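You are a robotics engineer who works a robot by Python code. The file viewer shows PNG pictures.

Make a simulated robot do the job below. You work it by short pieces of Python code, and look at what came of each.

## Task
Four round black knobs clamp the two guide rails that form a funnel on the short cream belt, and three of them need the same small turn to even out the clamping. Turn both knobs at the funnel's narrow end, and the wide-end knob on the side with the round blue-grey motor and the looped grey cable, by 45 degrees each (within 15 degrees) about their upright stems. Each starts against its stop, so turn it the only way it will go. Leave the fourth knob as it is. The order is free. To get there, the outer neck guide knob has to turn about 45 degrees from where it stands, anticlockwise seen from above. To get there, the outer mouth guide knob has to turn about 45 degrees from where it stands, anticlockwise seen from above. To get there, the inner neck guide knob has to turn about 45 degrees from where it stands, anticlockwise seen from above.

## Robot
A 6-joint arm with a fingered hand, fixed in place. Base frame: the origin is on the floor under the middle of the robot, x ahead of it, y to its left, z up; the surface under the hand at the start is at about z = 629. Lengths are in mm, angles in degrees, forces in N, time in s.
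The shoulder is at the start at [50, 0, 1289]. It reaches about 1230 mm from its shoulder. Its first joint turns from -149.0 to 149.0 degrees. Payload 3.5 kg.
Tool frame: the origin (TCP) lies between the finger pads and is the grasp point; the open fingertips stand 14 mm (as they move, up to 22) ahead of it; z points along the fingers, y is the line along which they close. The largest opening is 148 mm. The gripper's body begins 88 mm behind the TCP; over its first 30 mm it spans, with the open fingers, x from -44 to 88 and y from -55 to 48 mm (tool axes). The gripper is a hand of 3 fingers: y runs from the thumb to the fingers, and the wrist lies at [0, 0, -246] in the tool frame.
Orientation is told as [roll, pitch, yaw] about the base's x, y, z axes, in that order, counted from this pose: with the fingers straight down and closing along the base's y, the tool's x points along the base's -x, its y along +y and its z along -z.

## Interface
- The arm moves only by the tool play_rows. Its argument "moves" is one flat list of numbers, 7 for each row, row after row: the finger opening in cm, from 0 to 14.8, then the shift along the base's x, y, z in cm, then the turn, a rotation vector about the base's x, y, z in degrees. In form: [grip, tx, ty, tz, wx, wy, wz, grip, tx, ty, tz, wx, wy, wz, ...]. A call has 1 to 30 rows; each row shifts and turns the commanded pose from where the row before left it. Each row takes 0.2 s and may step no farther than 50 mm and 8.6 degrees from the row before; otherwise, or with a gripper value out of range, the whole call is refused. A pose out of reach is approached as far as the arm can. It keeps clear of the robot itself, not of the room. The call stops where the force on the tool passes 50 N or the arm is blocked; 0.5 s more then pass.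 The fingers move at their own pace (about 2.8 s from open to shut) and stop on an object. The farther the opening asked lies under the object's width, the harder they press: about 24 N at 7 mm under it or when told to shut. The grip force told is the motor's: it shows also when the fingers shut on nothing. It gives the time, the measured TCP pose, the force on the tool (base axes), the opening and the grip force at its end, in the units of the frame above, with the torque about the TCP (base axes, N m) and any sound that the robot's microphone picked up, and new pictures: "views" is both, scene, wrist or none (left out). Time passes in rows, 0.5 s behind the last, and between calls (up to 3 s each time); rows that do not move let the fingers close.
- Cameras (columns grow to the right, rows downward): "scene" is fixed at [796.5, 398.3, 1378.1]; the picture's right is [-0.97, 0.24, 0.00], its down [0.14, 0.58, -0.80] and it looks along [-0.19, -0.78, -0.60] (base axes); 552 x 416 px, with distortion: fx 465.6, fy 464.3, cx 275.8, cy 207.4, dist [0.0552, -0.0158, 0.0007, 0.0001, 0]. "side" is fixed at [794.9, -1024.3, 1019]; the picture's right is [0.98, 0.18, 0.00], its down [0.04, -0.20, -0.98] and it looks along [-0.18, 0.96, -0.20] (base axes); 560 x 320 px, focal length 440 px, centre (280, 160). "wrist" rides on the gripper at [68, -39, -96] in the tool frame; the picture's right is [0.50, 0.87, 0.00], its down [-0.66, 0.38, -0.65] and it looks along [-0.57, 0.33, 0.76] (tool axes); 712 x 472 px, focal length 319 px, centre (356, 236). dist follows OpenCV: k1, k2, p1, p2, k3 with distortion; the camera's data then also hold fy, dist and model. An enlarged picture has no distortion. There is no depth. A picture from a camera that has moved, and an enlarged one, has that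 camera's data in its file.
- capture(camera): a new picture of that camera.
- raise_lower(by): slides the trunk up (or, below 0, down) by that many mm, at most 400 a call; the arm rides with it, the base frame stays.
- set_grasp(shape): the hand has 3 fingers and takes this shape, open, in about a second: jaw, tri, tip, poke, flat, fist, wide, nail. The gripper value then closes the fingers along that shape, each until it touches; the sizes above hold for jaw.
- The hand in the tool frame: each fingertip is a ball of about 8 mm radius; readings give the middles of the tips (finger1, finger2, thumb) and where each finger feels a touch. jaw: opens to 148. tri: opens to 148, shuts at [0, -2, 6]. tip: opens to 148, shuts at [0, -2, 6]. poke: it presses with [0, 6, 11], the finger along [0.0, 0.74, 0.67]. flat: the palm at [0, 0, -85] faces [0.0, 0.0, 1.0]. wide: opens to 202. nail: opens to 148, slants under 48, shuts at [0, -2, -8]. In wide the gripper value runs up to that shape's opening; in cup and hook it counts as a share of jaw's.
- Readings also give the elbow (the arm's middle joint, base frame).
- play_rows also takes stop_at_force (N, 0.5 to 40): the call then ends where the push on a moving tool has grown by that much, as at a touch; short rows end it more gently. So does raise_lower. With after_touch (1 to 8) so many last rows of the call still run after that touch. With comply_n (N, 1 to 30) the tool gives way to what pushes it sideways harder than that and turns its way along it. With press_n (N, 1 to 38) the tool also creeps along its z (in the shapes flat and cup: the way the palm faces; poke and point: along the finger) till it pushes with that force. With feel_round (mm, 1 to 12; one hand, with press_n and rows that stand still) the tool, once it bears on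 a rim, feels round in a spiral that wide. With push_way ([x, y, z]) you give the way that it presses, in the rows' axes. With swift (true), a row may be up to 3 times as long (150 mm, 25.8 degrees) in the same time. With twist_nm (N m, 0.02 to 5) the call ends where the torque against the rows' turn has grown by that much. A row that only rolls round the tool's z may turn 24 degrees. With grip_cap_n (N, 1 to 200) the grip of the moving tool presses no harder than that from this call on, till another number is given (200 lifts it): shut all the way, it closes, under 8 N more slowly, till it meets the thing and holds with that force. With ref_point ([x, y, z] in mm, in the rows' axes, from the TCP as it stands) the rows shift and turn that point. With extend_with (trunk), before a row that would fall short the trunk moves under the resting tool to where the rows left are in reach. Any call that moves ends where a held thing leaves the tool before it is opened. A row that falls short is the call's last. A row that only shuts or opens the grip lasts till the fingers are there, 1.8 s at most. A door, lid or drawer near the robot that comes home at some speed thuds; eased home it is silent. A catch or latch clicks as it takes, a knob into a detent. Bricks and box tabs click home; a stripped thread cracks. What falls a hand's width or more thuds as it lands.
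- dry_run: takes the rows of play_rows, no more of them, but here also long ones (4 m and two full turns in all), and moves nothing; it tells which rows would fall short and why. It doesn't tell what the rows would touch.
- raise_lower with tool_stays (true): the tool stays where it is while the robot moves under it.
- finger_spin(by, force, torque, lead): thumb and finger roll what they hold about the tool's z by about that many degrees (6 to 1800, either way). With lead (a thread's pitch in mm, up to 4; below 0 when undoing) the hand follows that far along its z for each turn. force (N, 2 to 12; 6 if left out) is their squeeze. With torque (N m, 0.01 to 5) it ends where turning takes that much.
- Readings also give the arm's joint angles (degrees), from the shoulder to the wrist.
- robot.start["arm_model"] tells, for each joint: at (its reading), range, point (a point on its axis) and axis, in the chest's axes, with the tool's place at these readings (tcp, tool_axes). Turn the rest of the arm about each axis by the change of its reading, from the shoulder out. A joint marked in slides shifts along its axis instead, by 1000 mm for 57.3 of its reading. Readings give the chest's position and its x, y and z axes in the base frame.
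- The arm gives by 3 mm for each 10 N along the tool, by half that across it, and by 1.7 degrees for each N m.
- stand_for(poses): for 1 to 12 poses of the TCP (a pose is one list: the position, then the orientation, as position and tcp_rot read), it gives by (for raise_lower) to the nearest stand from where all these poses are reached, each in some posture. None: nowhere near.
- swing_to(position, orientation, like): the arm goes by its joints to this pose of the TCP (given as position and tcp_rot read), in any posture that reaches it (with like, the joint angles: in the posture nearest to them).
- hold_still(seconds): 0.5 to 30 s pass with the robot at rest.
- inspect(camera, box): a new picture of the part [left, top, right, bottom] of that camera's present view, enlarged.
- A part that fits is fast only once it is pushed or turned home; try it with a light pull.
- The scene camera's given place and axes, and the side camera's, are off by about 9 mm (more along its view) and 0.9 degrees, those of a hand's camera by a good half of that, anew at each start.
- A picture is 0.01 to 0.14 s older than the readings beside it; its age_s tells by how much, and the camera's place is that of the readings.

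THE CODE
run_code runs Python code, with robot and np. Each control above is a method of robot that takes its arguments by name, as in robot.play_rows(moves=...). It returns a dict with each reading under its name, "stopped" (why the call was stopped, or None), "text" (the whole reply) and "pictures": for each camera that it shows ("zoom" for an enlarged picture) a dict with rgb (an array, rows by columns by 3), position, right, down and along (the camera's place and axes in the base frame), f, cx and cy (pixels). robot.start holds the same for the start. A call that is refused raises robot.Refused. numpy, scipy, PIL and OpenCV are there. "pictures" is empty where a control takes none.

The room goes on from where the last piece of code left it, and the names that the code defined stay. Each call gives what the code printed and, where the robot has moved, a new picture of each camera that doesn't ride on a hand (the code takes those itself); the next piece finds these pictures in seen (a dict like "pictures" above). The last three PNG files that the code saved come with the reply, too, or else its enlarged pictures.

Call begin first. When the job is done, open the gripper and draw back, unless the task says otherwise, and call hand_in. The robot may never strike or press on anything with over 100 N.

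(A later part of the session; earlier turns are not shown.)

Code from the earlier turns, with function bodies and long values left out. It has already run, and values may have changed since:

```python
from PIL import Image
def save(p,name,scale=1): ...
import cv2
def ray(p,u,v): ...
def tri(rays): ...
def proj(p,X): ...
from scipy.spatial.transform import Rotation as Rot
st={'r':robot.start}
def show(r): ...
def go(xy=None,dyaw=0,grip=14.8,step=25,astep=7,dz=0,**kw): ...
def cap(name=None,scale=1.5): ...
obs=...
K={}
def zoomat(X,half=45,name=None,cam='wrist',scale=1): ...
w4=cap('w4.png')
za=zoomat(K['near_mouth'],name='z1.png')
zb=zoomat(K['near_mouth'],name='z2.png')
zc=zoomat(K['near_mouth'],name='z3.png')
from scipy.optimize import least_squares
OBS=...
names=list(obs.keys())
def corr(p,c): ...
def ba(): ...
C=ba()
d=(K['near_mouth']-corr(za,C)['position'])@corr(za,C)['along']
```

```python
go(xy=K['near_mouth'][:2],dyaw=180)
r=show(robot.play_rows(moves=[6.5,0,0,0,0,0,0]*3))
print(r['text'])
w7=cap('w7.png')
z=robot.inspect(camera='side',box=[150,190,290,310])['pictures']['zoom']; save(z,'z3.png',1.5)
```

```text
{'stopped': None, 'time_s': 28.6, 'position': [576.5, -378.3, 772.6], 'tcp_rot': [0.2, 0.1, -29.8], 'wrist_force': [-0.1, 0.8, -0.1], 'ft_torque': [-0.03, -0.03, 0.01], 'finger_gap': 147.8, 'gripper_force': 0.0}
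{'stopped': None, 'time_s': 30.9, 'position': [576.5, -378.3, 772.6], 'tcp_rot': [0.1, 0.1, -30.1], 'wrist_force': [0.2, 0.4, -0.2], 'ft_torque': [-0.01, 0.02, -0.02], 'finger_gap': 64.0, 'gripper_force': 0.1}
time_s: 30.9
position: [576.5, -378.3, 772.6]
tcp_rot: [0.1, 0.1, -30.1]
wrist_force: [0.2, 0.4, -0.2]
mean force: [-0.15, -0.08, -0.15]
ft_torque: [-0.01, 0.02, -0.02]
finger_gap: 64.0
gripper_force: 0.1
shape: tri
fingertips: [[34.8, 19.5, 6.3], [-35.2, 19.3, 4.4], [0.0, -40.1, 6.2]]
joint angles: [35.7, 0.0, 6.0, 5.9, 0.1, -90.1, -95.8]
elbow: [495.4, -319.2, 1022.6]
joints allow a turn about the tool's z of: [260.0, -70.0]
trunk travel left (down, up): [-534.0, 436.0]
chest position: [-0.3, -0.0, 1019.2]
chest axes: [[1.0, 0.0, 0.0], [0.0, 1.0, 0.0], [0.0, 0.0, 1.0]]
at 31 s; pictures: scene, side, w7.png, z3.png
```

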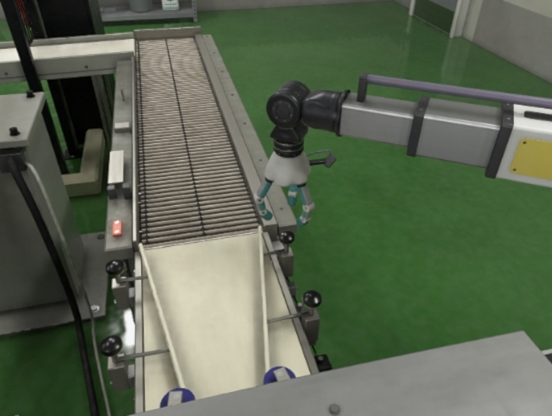

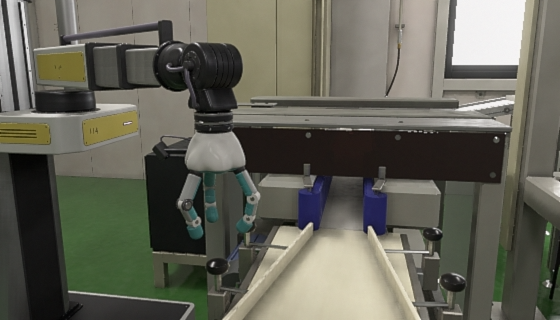

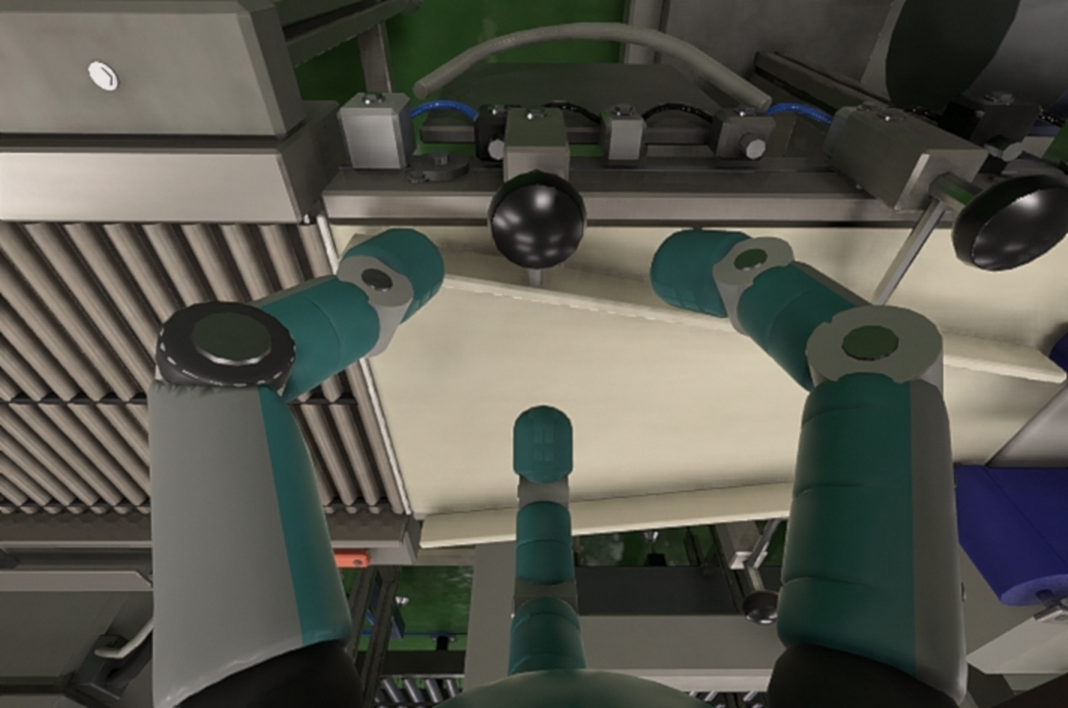

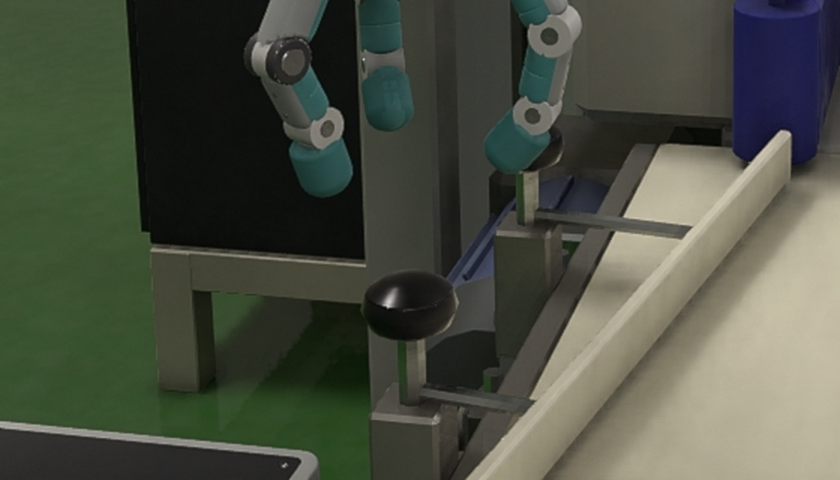

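```python
def toolR(r):
    return Rot.from_euler('xyz',r['tcp_rot'],degrees=True).as_matrix()@np.diag([-1,1,-1])
def tips(r): return np.array(r['position'])+np.array(r['fingertips'])@toolR(r).T
T=tips(st['r']);print(T.round(1))
pp=np.array([proj(z,t)*1.5 for t in T]);print(pp.round(0))
off=np.array([[388,110],[508,150],[326,175]])-pp;print(off.round(0))
for zz in (688,692,696,700): print(zz,proj(z,[575,-379,zz])*1.5+off.mean(0))
show(robot.raise_lower(by=-50))
go(xy=K['near_mouth'][:2],grip=6.5)
z=robot.inspect(camera='side',box=[170,215,280,300])['pictures']['zoom']; save(z,'z3.png',1.5)
w8=cap('w8.png')
```

```text
[[ 556.2 -344.   766.4]
 [ 616.6 -379.2  768.2]
 [ 556.4 -413.   766.3]]
[[402. 119.]
 [518. 153.]
 [345. 178.]]
[[-14.  -9.]
 [-10.  -3.]
 [-19.  -3.]]
688 [409.51179618 324.82519502]
692 [409.24694409 315.86180238]
696 [408.98149669 306.87826282]
700 [408.71545198 297.87450831]
{'stopped': None, 'time_s': 32.1, 'position': [576.3, -378.3, 722.4], 'tcp_rot': [0.1, 0.1, -30.1], 'wrist_force': [0.3, 0.4, -0.2], 'ft_torque': [-0.02, -0.01, 0.02], 'finger_gap': 64.8, 'gripper_force': 0.0}
{'stopped': None, 'time_s': 32.6, 'position': [575.0, -379.9, 723.6], 'tcp_rot': [0.1, 0.1, -30.1], 'wrist_force': [-0.5, -0.2, 0.2], 'ft_torque': [-0.02, 0.0, 0.02], 'finger_gap': 64.8, 'gripper_force': 0.1}
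at 33 s; pictures: scene, side, z3.png, w8.png
```

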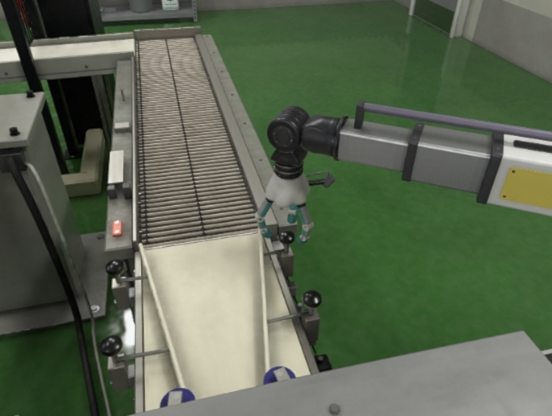

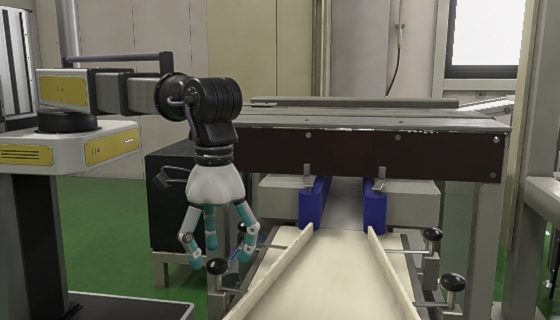

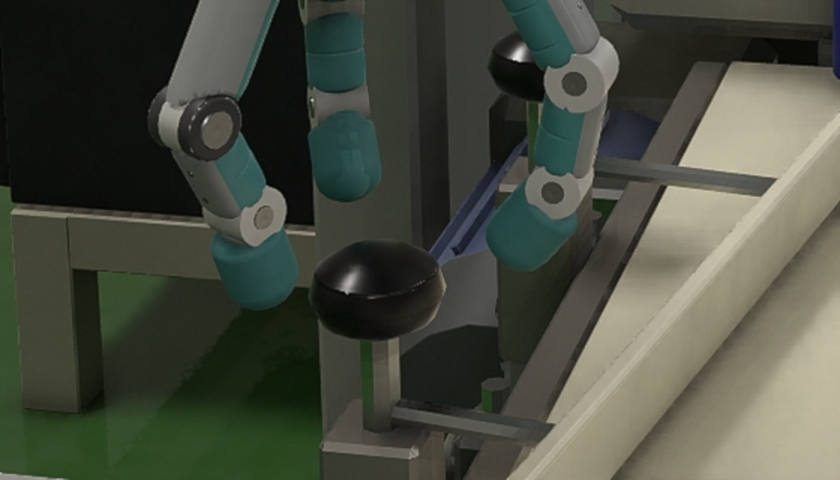

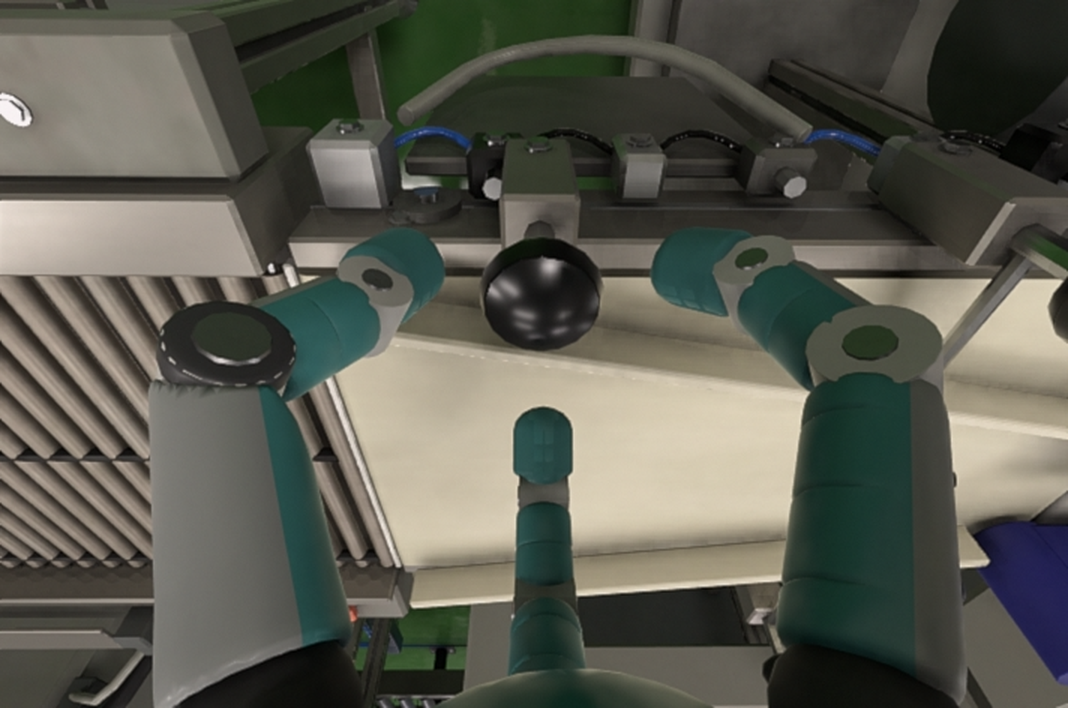

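```python
show(robot.raise_lower(by=-22,stop_at_force=6))
SB=[195,240,255,300]
def sidez(box,name,scale=1.5,cam='side'):
    z=robot.inspect(camera=cam,box=box)['pictures']['zoom']; save(z,name,scale); return z
z=sidez([170,235,275,295],'z3.png')
w9=cap('w9.png')
print(tips(st['r']).round(1))
```

```text
{'stopped': None, 'time_s': 34.4, 'position': [574.7, -379.0, 702.5], 'tcp_rot': [0.1, 0.1, -30.1], 'wrist_force': [0.2, -0.7, -0.4], 'ft_torque': [0.0, -0.02, -0.01], 'finger_gap': 64.8, 'gripper_force': 0.0}
[[ 554.4 -344.7  696.3]
 [ 614.8 -379.9  698.1]
 [ 554.6 -413.7  696.2]]
at 34 s; pictures: scene, side, z3.png, w9.png
```

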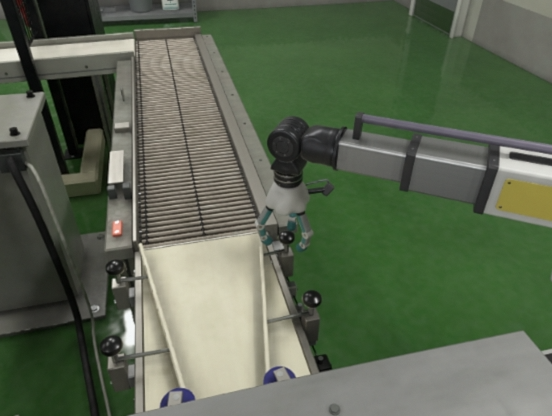

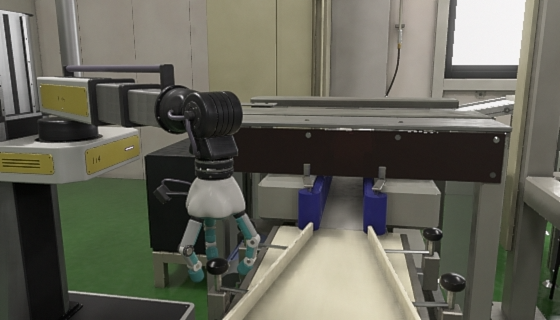

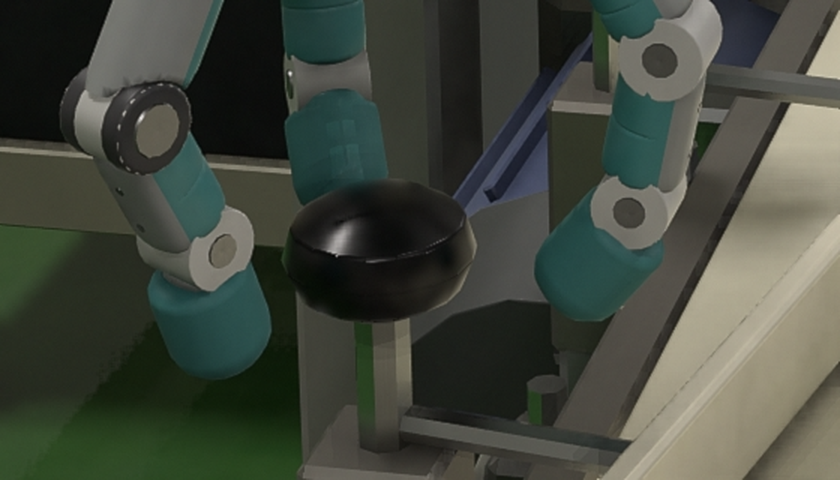

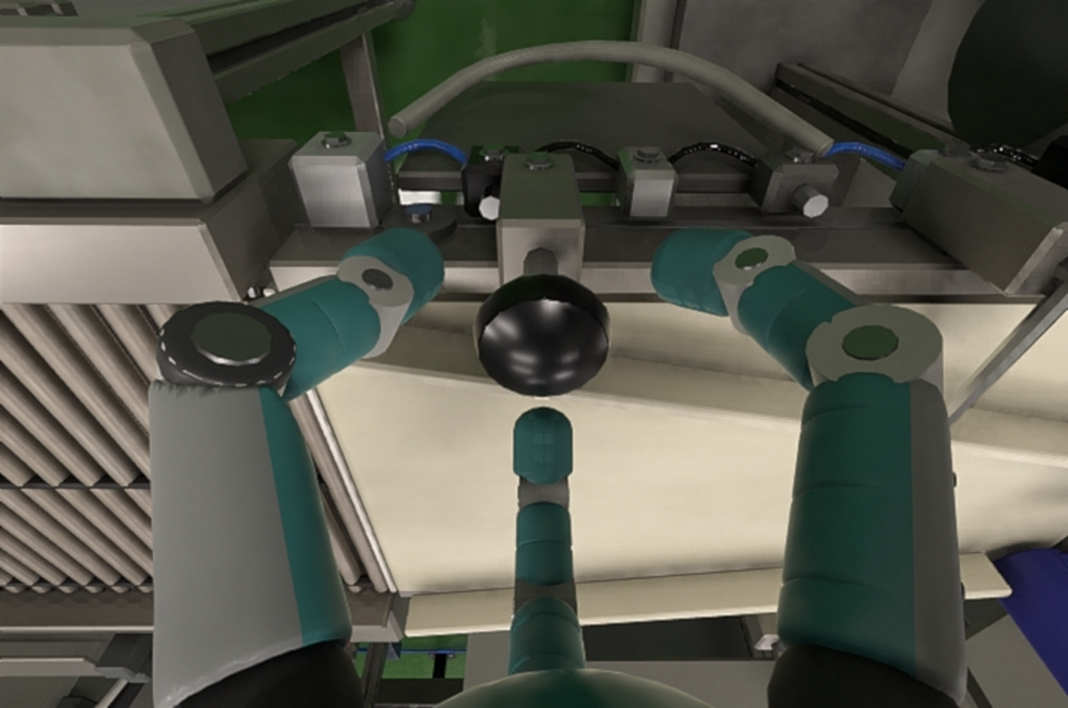

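```python
WB=[285,150,435,275]
ref_nm=sidez(WB,'z1.png',1.3,'wrist')
r=show(robot.play_rows(moves=[4.6,0,0,0,0,0,0]*2))
r=show(robot.play_rows(moves=[2.5,0,0,0,0,0,0]*5))
print(r['text'])
g_nm=sidez(WB,'z2.png',1.3,'wrist')
z=sidez([170,235,275,295],'z3.png')
```

```text
{'stopped': None, 'time_s': 35.7, 'position': [574.7, -379.0, 702.5], 'tcp_rot': [0.1, 0.1, -30.1], 'wrist_force': [-0.8, -0.3, 0.6], 'ft_torque': [0.01, 0.03, 0.01], 'finger_gap': 45.0, 'gripper_force': 0.0}
{'stopped': None, 'time_s': 37.5, 'position': [575.0, -379.6, 701.1], 'tcp_rot': [0.2, 0.2, -29.9], 'wrist_force': [-1.7, -1.3, -7.6], 'ft_torque': [0.01, 0.01, 0.03], 'finger_gap': 33.5, 'gripper_force': 24.0}
time_s: 37.5
position: [575.0, -379.6, 701.1]
tcp_rot: [0.2, 0.2, -29.9]
wrist_force: [-1.7, -1.3, -7.6]
mean force: [-0.61, -0.18, -1.78]
ft_torque: [0.01, 0.01, 0.03]
finger_gap: 33.5
gripper_force: 24.0
shape: tri
fingertips: [[20.2, 12.0, 4.4], [-22.1, 13.1, 6.4], [0.0, -25.0, 6.7]]
touch: [[16.6, 10.3, 5.1], [-17.4, 9.8, 4.7], [0.0, -19.8, 4.5]]
joint angles: [35.9, 0.0, 6.0, 5.9, 0.2, -90.2, -96.0]
elbow: [494.9, -321.9, 950.4]
joints allow a turn about the tool's z of: [260.0, -70.0]
trunk travel left (down, up): [-462.0, 508.0]
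chest position: [1.1, -1.5, 948.1]
chest axes: [[1.0, -0.0001, -0.0006], [0.0001, 1.0, 0.0006], [0.0006, -0.0006, 1.0]]
at 38 s; pictures: scene, side, z1.png, z2.png, z3.png
```

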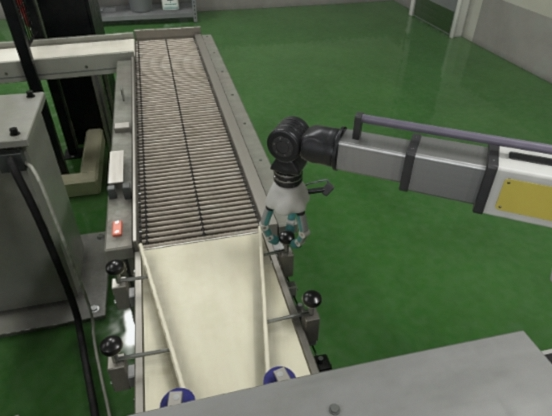

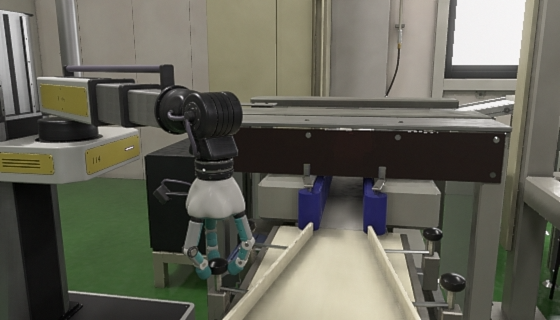

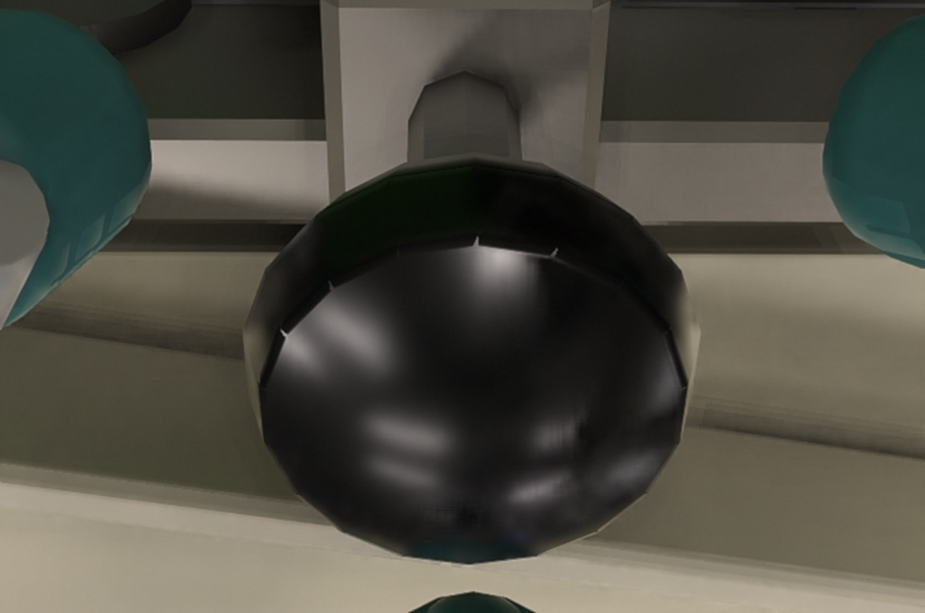

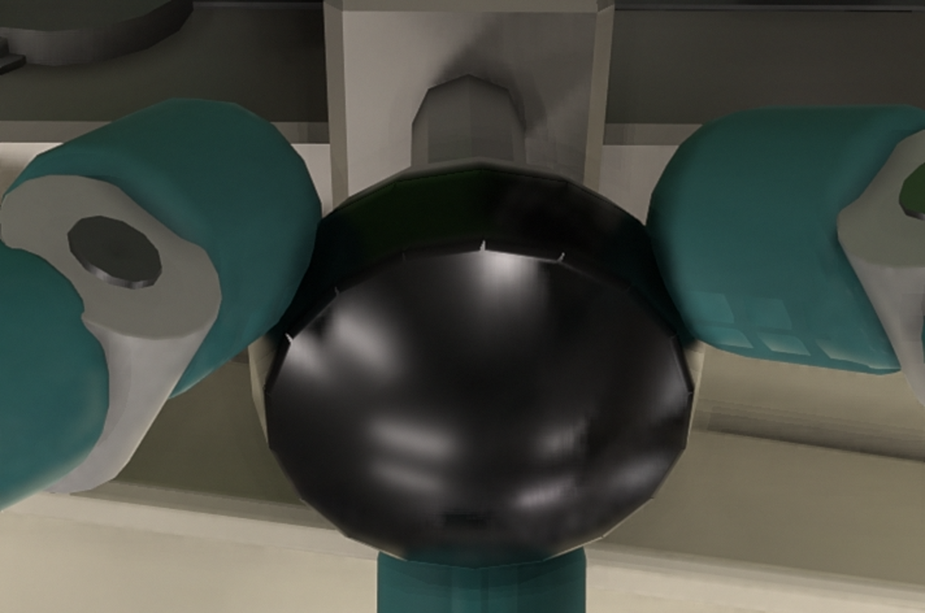

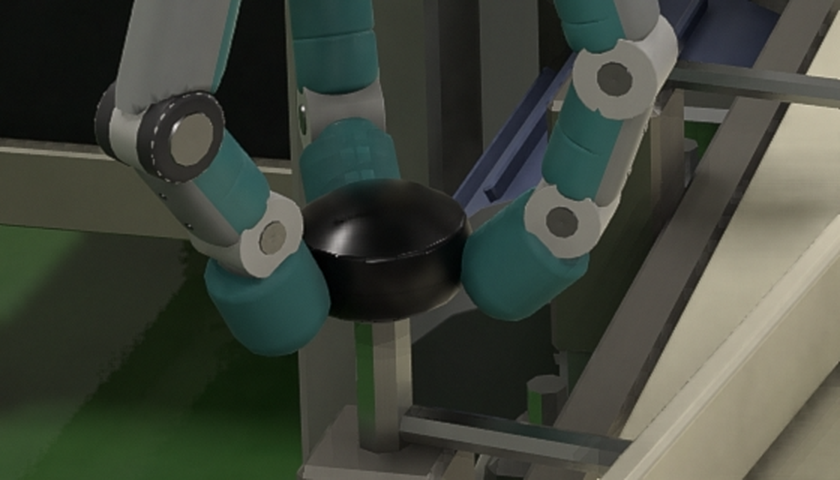

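```python
r=show(robot.play_rows(moves=[2.5,0,0,0,0,0,1.5]*6,twist_nm=0.6))
print(r['text'])
g1=sidez(WB,'z2.png',1.3,'wrist')
z=sidez([170,235,275,295],'z3.png')
```

```text
{'stopped': None, 'time_s': 39.3, 'position': [574.1, -378.7, 701.1], 'tcp_rot': [0.3, 0.1, -21.5], 'wrist_force': [-3.5, 2.6, -6.6], 'ft_torque': [0.05, 0.02, -0.29], 'finger_gap': 33.4, 'gripper_force': 24.4}
time_s: 39.3
position: [574.1, -378.7, 701.1]
tcp_rot: [0.3, 0.1, -21.5]
wrist_force: [-3.5, 2.6, -6.6]
ft_torque: [0.05, 0.02, -0.29]
finger_gap: 33.4
gripper_force: 24.4
shape: tri
fingertips: [[19.9, 12.9, 5.1], [-23.0, 10.8, 6.0], [0.0, -25.0, 6.7]]
touch: [[14.6, 10.2, 3.8], [-18.9, 8.0, 5.0], [-1.8, -21.9, 4.2]]
joint angles: [35.9, 0.0, 6.0, 5.9, 0.2, -90.1, -104.5]
elbow: [492.2, -320.3, 945.7]
joints allow a turn about the tool's z of: [270.0, -60.0]
trunk travel left (down, up): [-462.0, 508.0]
chest position: [0.6, -0.5, 946.3]
chest axes: [[1.0, -0.0001, -0.0004], [0.0001, 1.0, 0.0004], [0.0004, -0.0004, 1.0]]
at 39 s; pictures: scene, side, z2.png, z3.png
```

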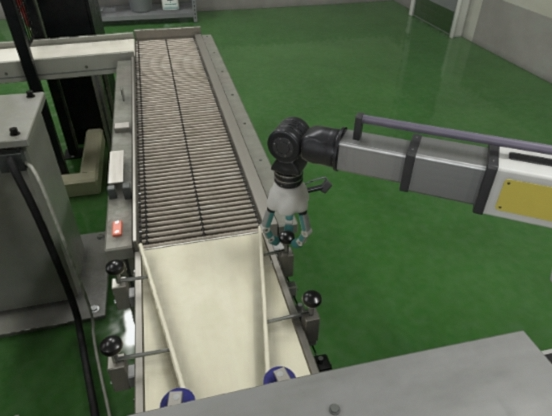

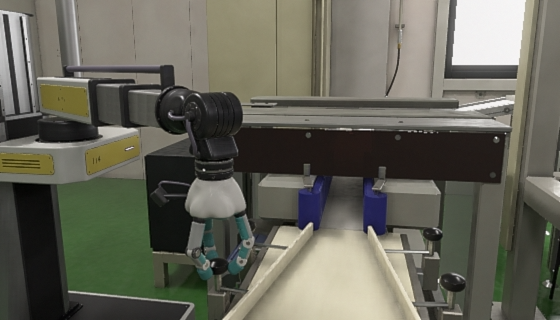

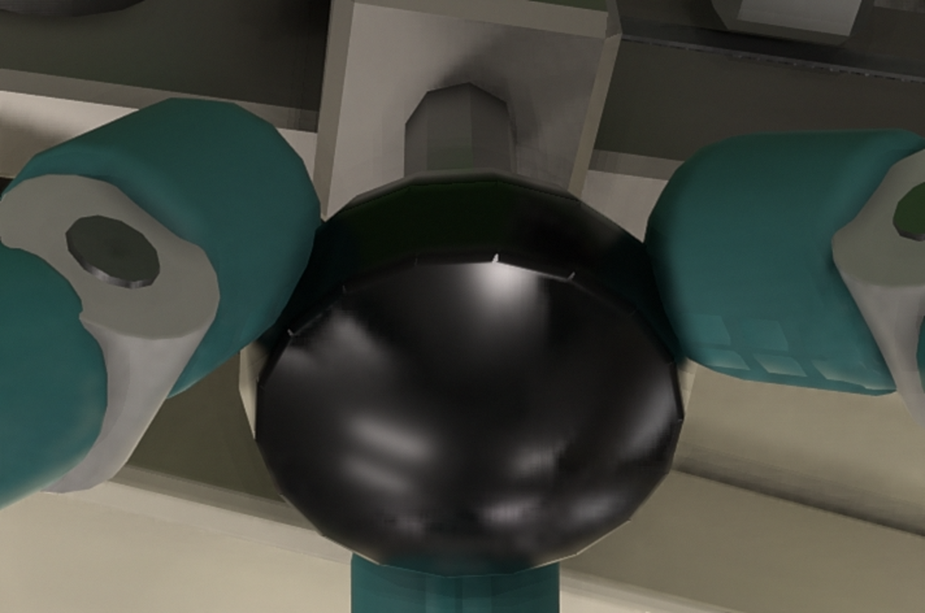

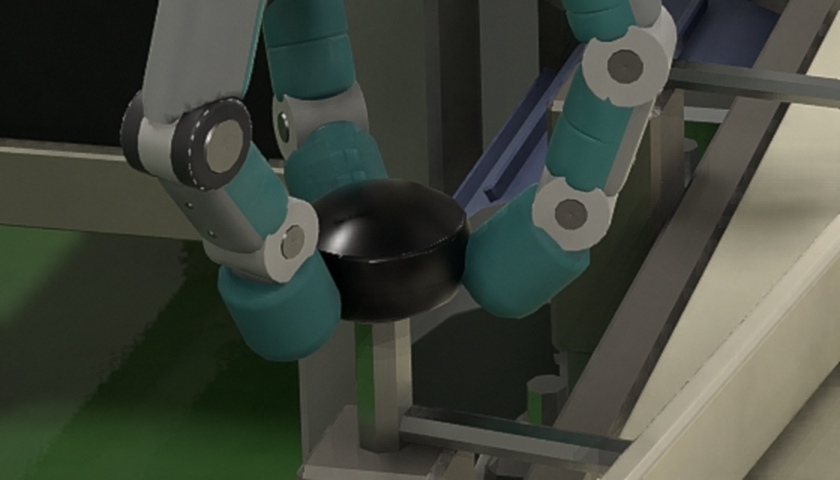

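```python
for i in range(3):
    r=show(robot.play_rows(moves=[2.5,0,0,0,0,0,1.5]*2,twist_nm=0.4))
    if r['stopped'] or abs(r['ft_torque'][2])>0.7: break
print(r['text'])
g2=sidez(WB,'z2.png',1.3,'wrist')
z=sidez([170,235,275,295],'z3.png')
```

```text
{'stopped': None, 'time_s': 40.1, 'position': [574.4, -378.9, 701.3], 'tcp_rot': [0.2, 0.4, -18.7], 'wrist_force': [-4.1, 1.8, -8.5], 'ft_torque': [0.05, 0.0, -0.28], 'finger_gap': 33.9, 'gripper_force': 23.7}
{'stopped': None, 'time_s': 40.9, 'position': [574.5, -379.0, 701.5], 'tcp_rot': [0.1, 0.2, -15.6], 'wrist_force': [-4.2, 0.9, -8.6], 'ft_torque': [0.07, 0.01, -0.32], 'finger_gap': 33.3, 'gripper_force': 24.1}
{'stopped': None, 'time_s': 41.7, 'position': [574.5, -377.5, 701.1], 'tcp_rot': [0.3, 0.0, -12.6], 'wrist_force': [-4.4, -1.2, -8.8], 'ft_torque': [0.02, -0.01, -0.31], 'finger_gap': 32.8, 'gripper_force': 24.4}
time_s: 41.7
position: [574.5, -377.5, 701.1]
tcp_rot: [0.3, 0.0, -12.6]
wrist_force: [-4.4, -1.2, -8.8]
ft_torque: [0.02, -0.01, -0.31]
finger_gap: 32.8
gripper_force: 24.4
shape: tri
fingertips: [[20.5, 11.6, 5.6], [-20.8, 11.6, 6.0], [0.0, -25.0, 6.7]]
touch: [[17.0, 8.9, 4.5], [-17.2, 9.4, 4.9], [-0.1, -20.6, 3.6]]
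joint angles: [35.9, 0.0, 6.0, 5.9, 0.3, -90.1, -113.3]
elbow: [492.7, -320.1, 947.9]
joints allow a turn about the tool's z of: [280.0, -50.0]
trunk travel left (down, up): [-462.0, 508.0]
chest position: [0.7, -0.7, 946.8]
chest axes: [[1.0, -0.0002, -0.0005], [0.0002, 1.0, 0.0006], [0.0005, -0.0006, 1.0]]
at 42 s; pictures: scene, side, z2.png, z3.png
```

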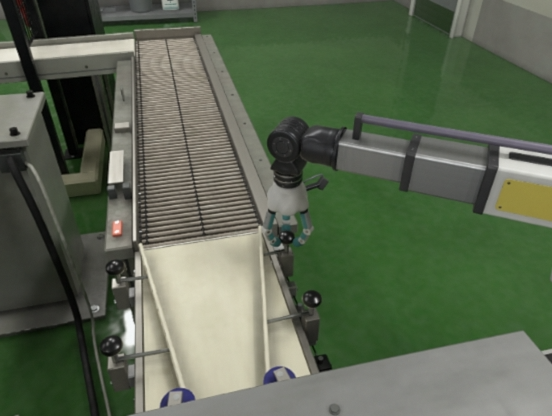

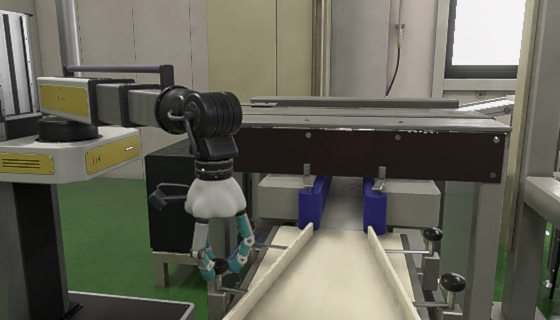

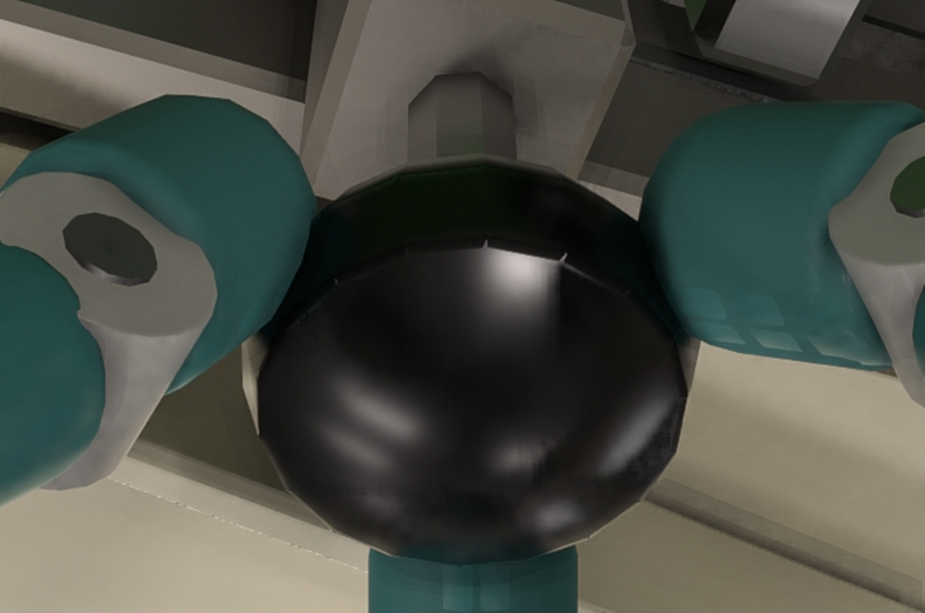

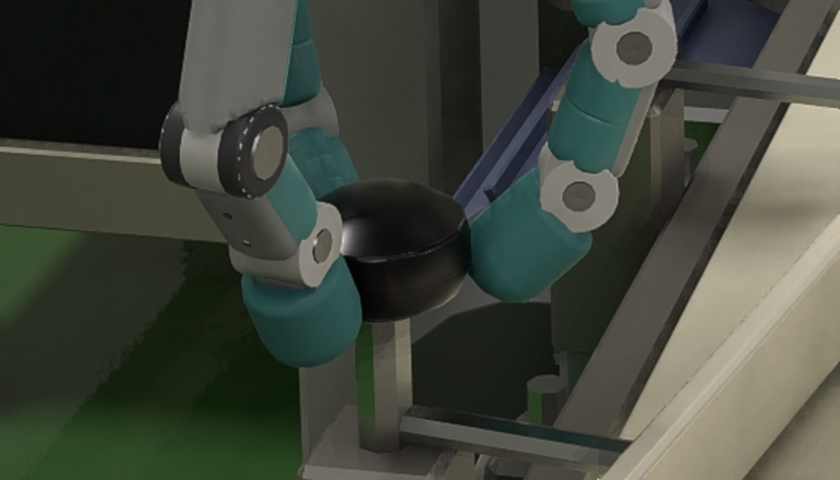

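```python
def rect(p,cen,zr,half=24,ppm=10):
    q=corr(p,C); n=int(2*half*ppm)
    g=(np.arange(n)+0.5)/ppm-half
    X,Y=np.meshgrid(cen[0]+g,cen[1]-g)
    D=np.stack([X,Y,np.full_like(X,zr)],-1)-q['position']
    zc=D@q['along']
    u=q['cx']+q['f']*(D@q['right'])/zc; v=q['cy']+q['f']*(D@q['down'])/zc
    im=cv2.remap(p['rgb'],u.astype(np.float32)-0.5,v.astype(np.float32)-0.5,cv2.INTER_CUBIC)
    return (255*(im/255.)**0.55).astype(np.uint8)
ims=[rect(p,K['near_mouth'],699) for p in (ref_nm,g_nm,g1,g2)]
Image.fromarray(np.vstack([np.hstack(ims[:2]),np.hstack(ims[2:])])).save('r.png')
```

```text
at 42 s; pictures: r.png
```

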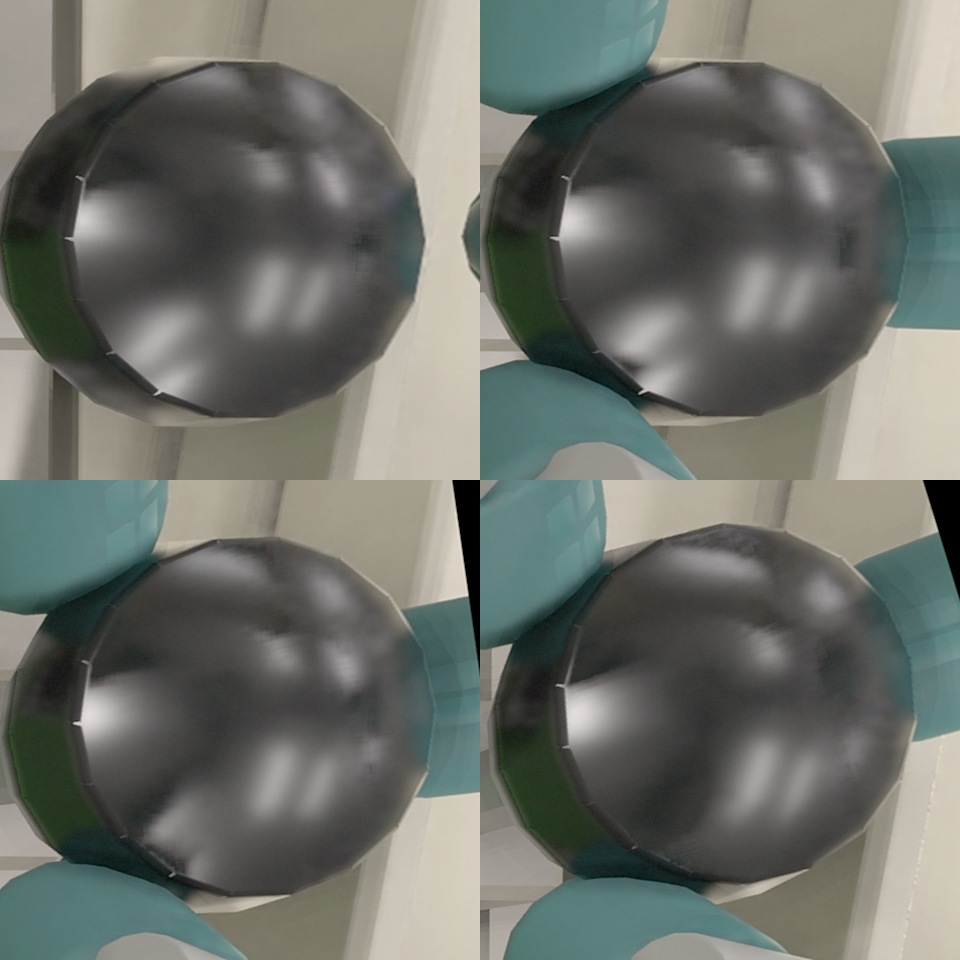

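```python
from PIL import ImageDraw
def turn(deg,n=5,grip=2.5,tw=0.5):
    return show(robot.play_rows(moves=[grip,0,0,0,0,0,deg/n]*n,twist_nm=tw))
def wz(): return robot.inspect(camera='wrist',box=WB)['pictures']['zoom']
def sheet(ps,cen,zr,name='r.png',cols=2):
    ims=[rect(p,cen,zr) for p in ps]
    while len(ims)%cols: ims.append(np.zeros_like(ims[0]))
    Image.fromarray(np.vstack([np.hstack(ims[i:i+cols]) for i in range(0,len(ims),cols)])).save(name)
seq=[]
for i in range(4):
    r=turn(7.5); seq.append(wz())
    if r['stopped'] or abs(r['ft_torque'][2])>0.7: break
sheet(seq,K['near_mouth'],699)
```

```text
{'stopped': None, 'time_s': 43.1, 'position': [574.3, -377.7, 701.1], 'tcp_rot': [-0.1, 0.0, -4.7], 'wrist_force': [-2.1, 0.3, -9.1], 'ft_torque': [0.07, 0.02, -0.3], 'finger_gap': 32.8, 'gripper_force': 24.0}
{'stopped': None, 'time_s': 44.6, 'position': [574.3, -379.1, 700.4], 'tcp_rot': [0.0, -0.1, 2.6], 'wrist_force': [-1.5, 0.8, -7.1], 'ft_torque': [0.06, 0.02, -0.3], 'finger_gap': 33.4, 'gripper_force': 23.8}
{'stopped': None, 'time_s': 45.9, 'position': [574.1, -378.7, 700.4], 'tcp_rot': [0.0, 0.2, 9.9], 'wrist_force': [-3.1, -0.1, -5.6], 'ft_torque': [0.03, 0.03, -0.33], 'finger_gap': 33.4, 'gripper_force': 24.2}
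{'stopped': None, 'time_s': 47.3, 'position': [574.0, -378.8, 700.3], 'tcp_rot': [-0.1, 0.3, 17.5], 'wrist_force': [-2.9, -0.8, -4.9], 'ft_torque': [-0.01, 0.06, -0.31], 'finger_gap': 33.4, 'gripper_force': 24.3}
at 47 s; pictures: scene, side, r.png
```

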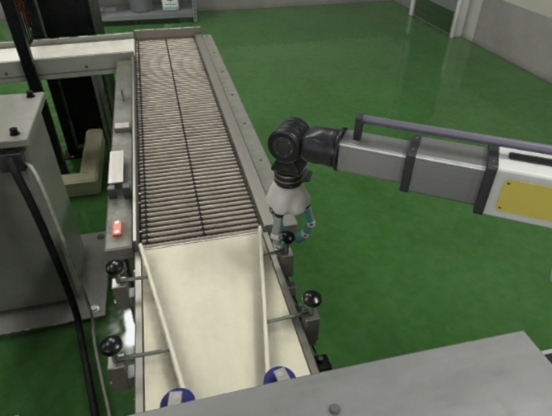

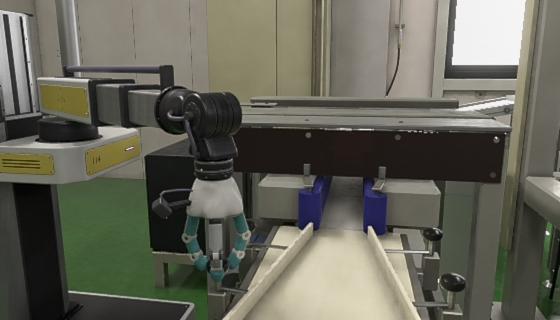

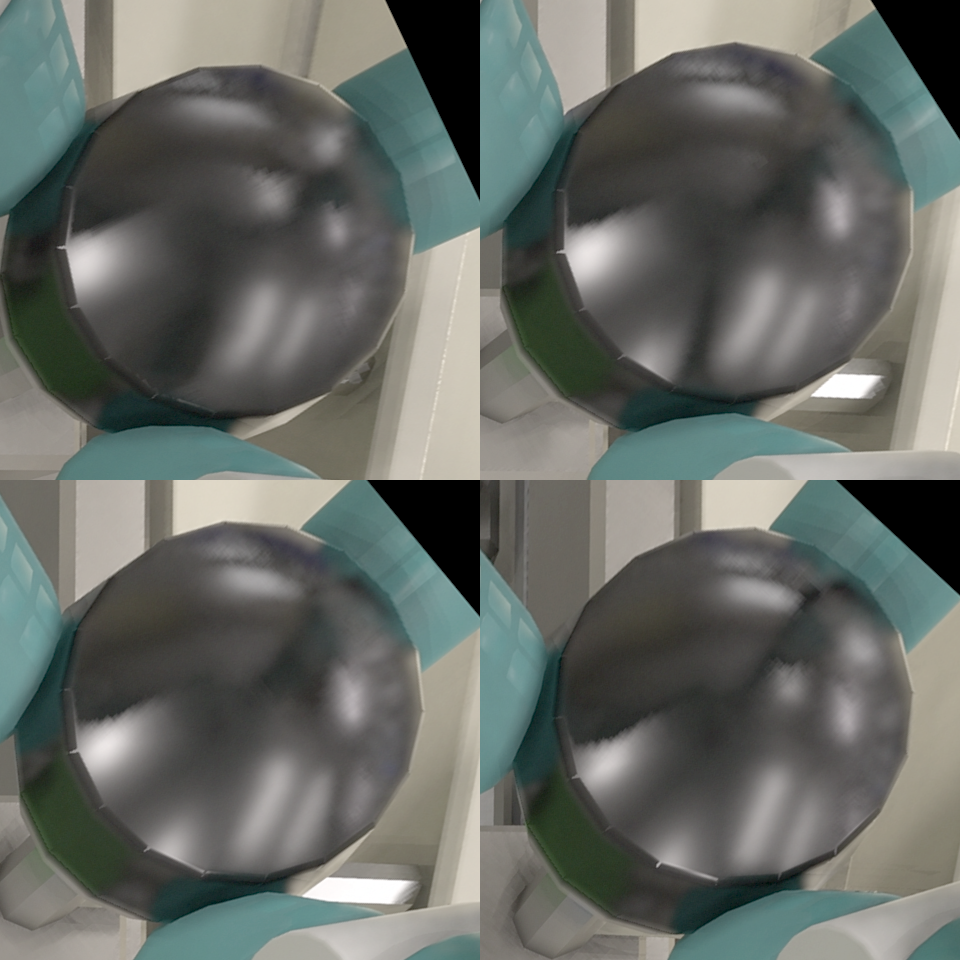

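```python
turn(1,n=1); a=wz()
show(robot.play_rows(moves=[6.5,0,0,0,0,0,0]*4)); b=wz()
show(robot.raise_lower(by=30)); c=zoomat(K['near_mouth'],half=60)
show(robot.raise_lower(by=70)); d=zoomat(K['near_mouth'],half=45)
sheet([a,b,c,d],K['near_mouth'],699)
```

```text
{'stopped': None, 'time_s': 47.7, 'position': [574.1, -379.0, 700.4], 'tcp_rot': [0.2, 0.2, 18.5], 'wrist_force': [-5.5, 1.6, -7.5], 'ft_torque': [0.03, 0.03, -0.3], 'finger_gap': 33.4, 'gripper_force': 24.1}
{'stopped': None, 'time_s': 50.2, 'position': [574.0, -379.0, 700.9], 'tcp_rot': [0.2, 0.3, 18.7], 'wrist_force': [0.0, -0.6, 0.4], 'ft_torque': [0.01, 0.0, 0.01], 'finger_gap': 66.1, 'gripper_force': 0.0}
{'stopped': None, 'time_s': 51.2, 'position': [574.7, -378.8, 730.3], 'tcp_rot': [0.2, 0.3, 18.7], 'wrist_force': [0.2, -0.5, 0.0], 'ft_torque': [0.02, -0.02, -0.01], 'finger_gap': 66.1, 'gripper_force': 0.0}
{'stopped': None, 'time_s': 52.4, 'position': [572.9, -379.3, 801.6], 'tcp_rot': [0.2, 0.3, 18.7], 'wrist_force': [0.6, 0.4, -0.5], 'ft_torque': [0.02, -0.03, 0.0], 'finger_gap': 66.1, 'gripper_force': 0.0}
at 52 s; pictures: scene, side, r.png
```

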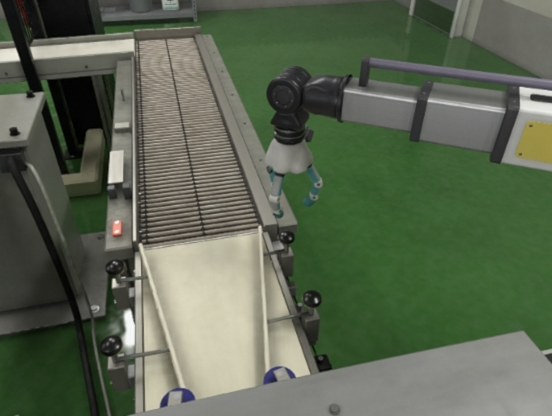

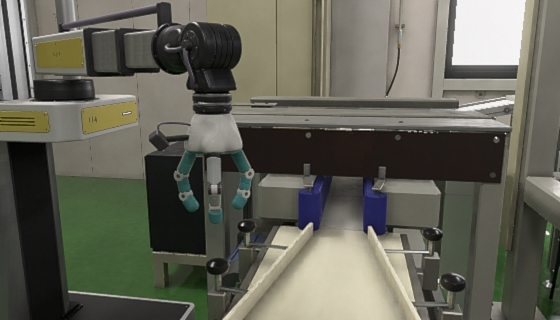

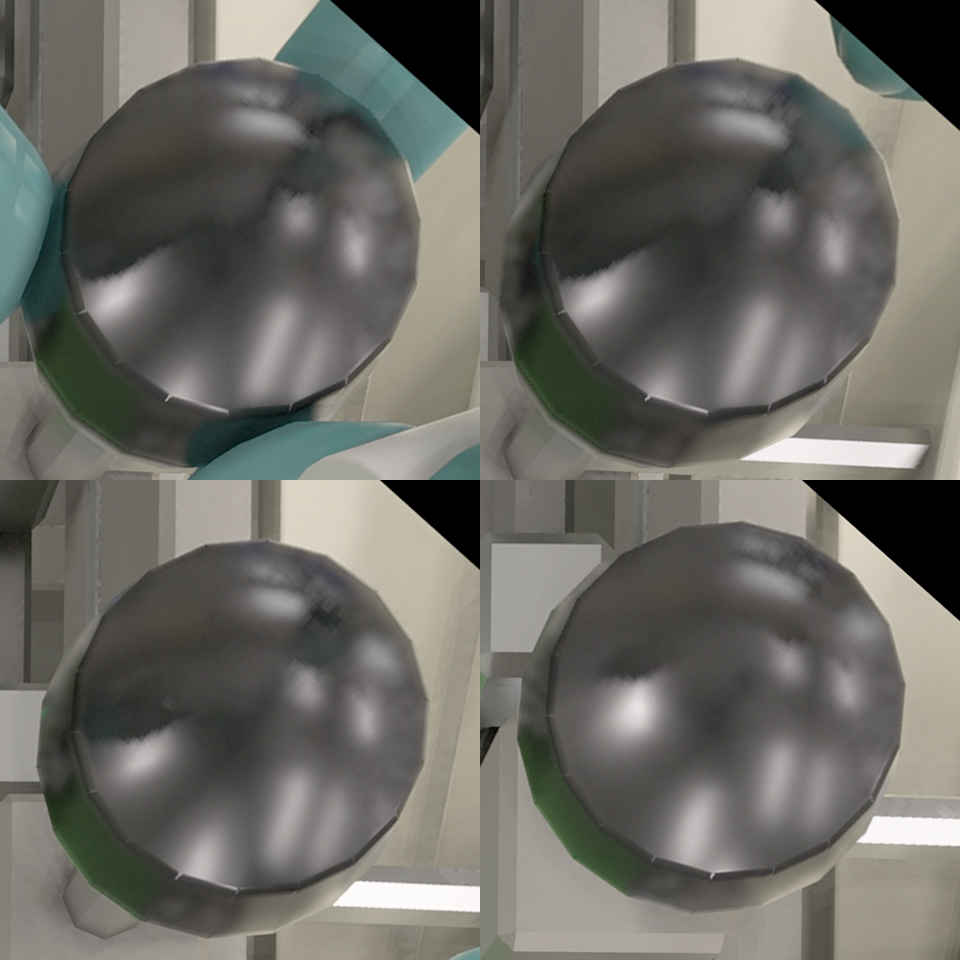

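```python
go(xy=K['near_neck'][:2],grip=6.5)
show(robot.raise_lower(by=-28))
na=zoomat(K['near_neck'],name='z1.png')
go(dyaw=-138.7,grip=6.5)
nb=zoomat(K['near_neck'],name='z2.png')
go(dyaw=90,grip=6.5)
nc=zoomat(K['near_neck'],name='z3.png')
```

```text
{'stopped': None, 'time_s': 54.5, 'position': [575.8, -190.2, 800.8], 'tcp_rot': [0.1, 0.4, 18.6], 'wrist_force': [0.4, -0.1, -0.2], 'ft_torque': [0.01, -0.03, 0.01], 'finger_gap': 66.1, 'gripper_force': 0.1}
{'stopped': None, 'time_s': 55.3, 'position': [575.4, -190.8, 772.6], 'tcp_rot': [0.2, 0.3, 18.5], 'wrist_force': [0.6, -0.6, 0.3], 'ft_torque': [0.0, -0.03, 0.01], 'finger_gap': 66.1, 'gripper_force': 0.1}
{'stopped': None, 'time_s': 59.7, 'position': [575.4, -190.7, 772.8], 'tcp_rot': [0.0, 0.2, -120.2], 'wrist_force': [-0.4, 0.2, -0.3], 'ft_torque': [0.0, 0.02, 0.01], 'finger_gap': 66.1, 'gripper_force': 0.0}
{'stopped': None, 'time_s': 62.6, 'position': [575.2, -190.7, 772.8], 'tcp_rot': [0.2, 0.2, -30.1], 'wrist_force': [-0.2, 0.2, -0.8], 'ft_torque': [0.0, -0.02, -0.01], 'finger_gap': 66.1, 'gripper_force': 0.1}
at 63 s; pictures: scene, side, z1.png, z2.png, z3.png
```

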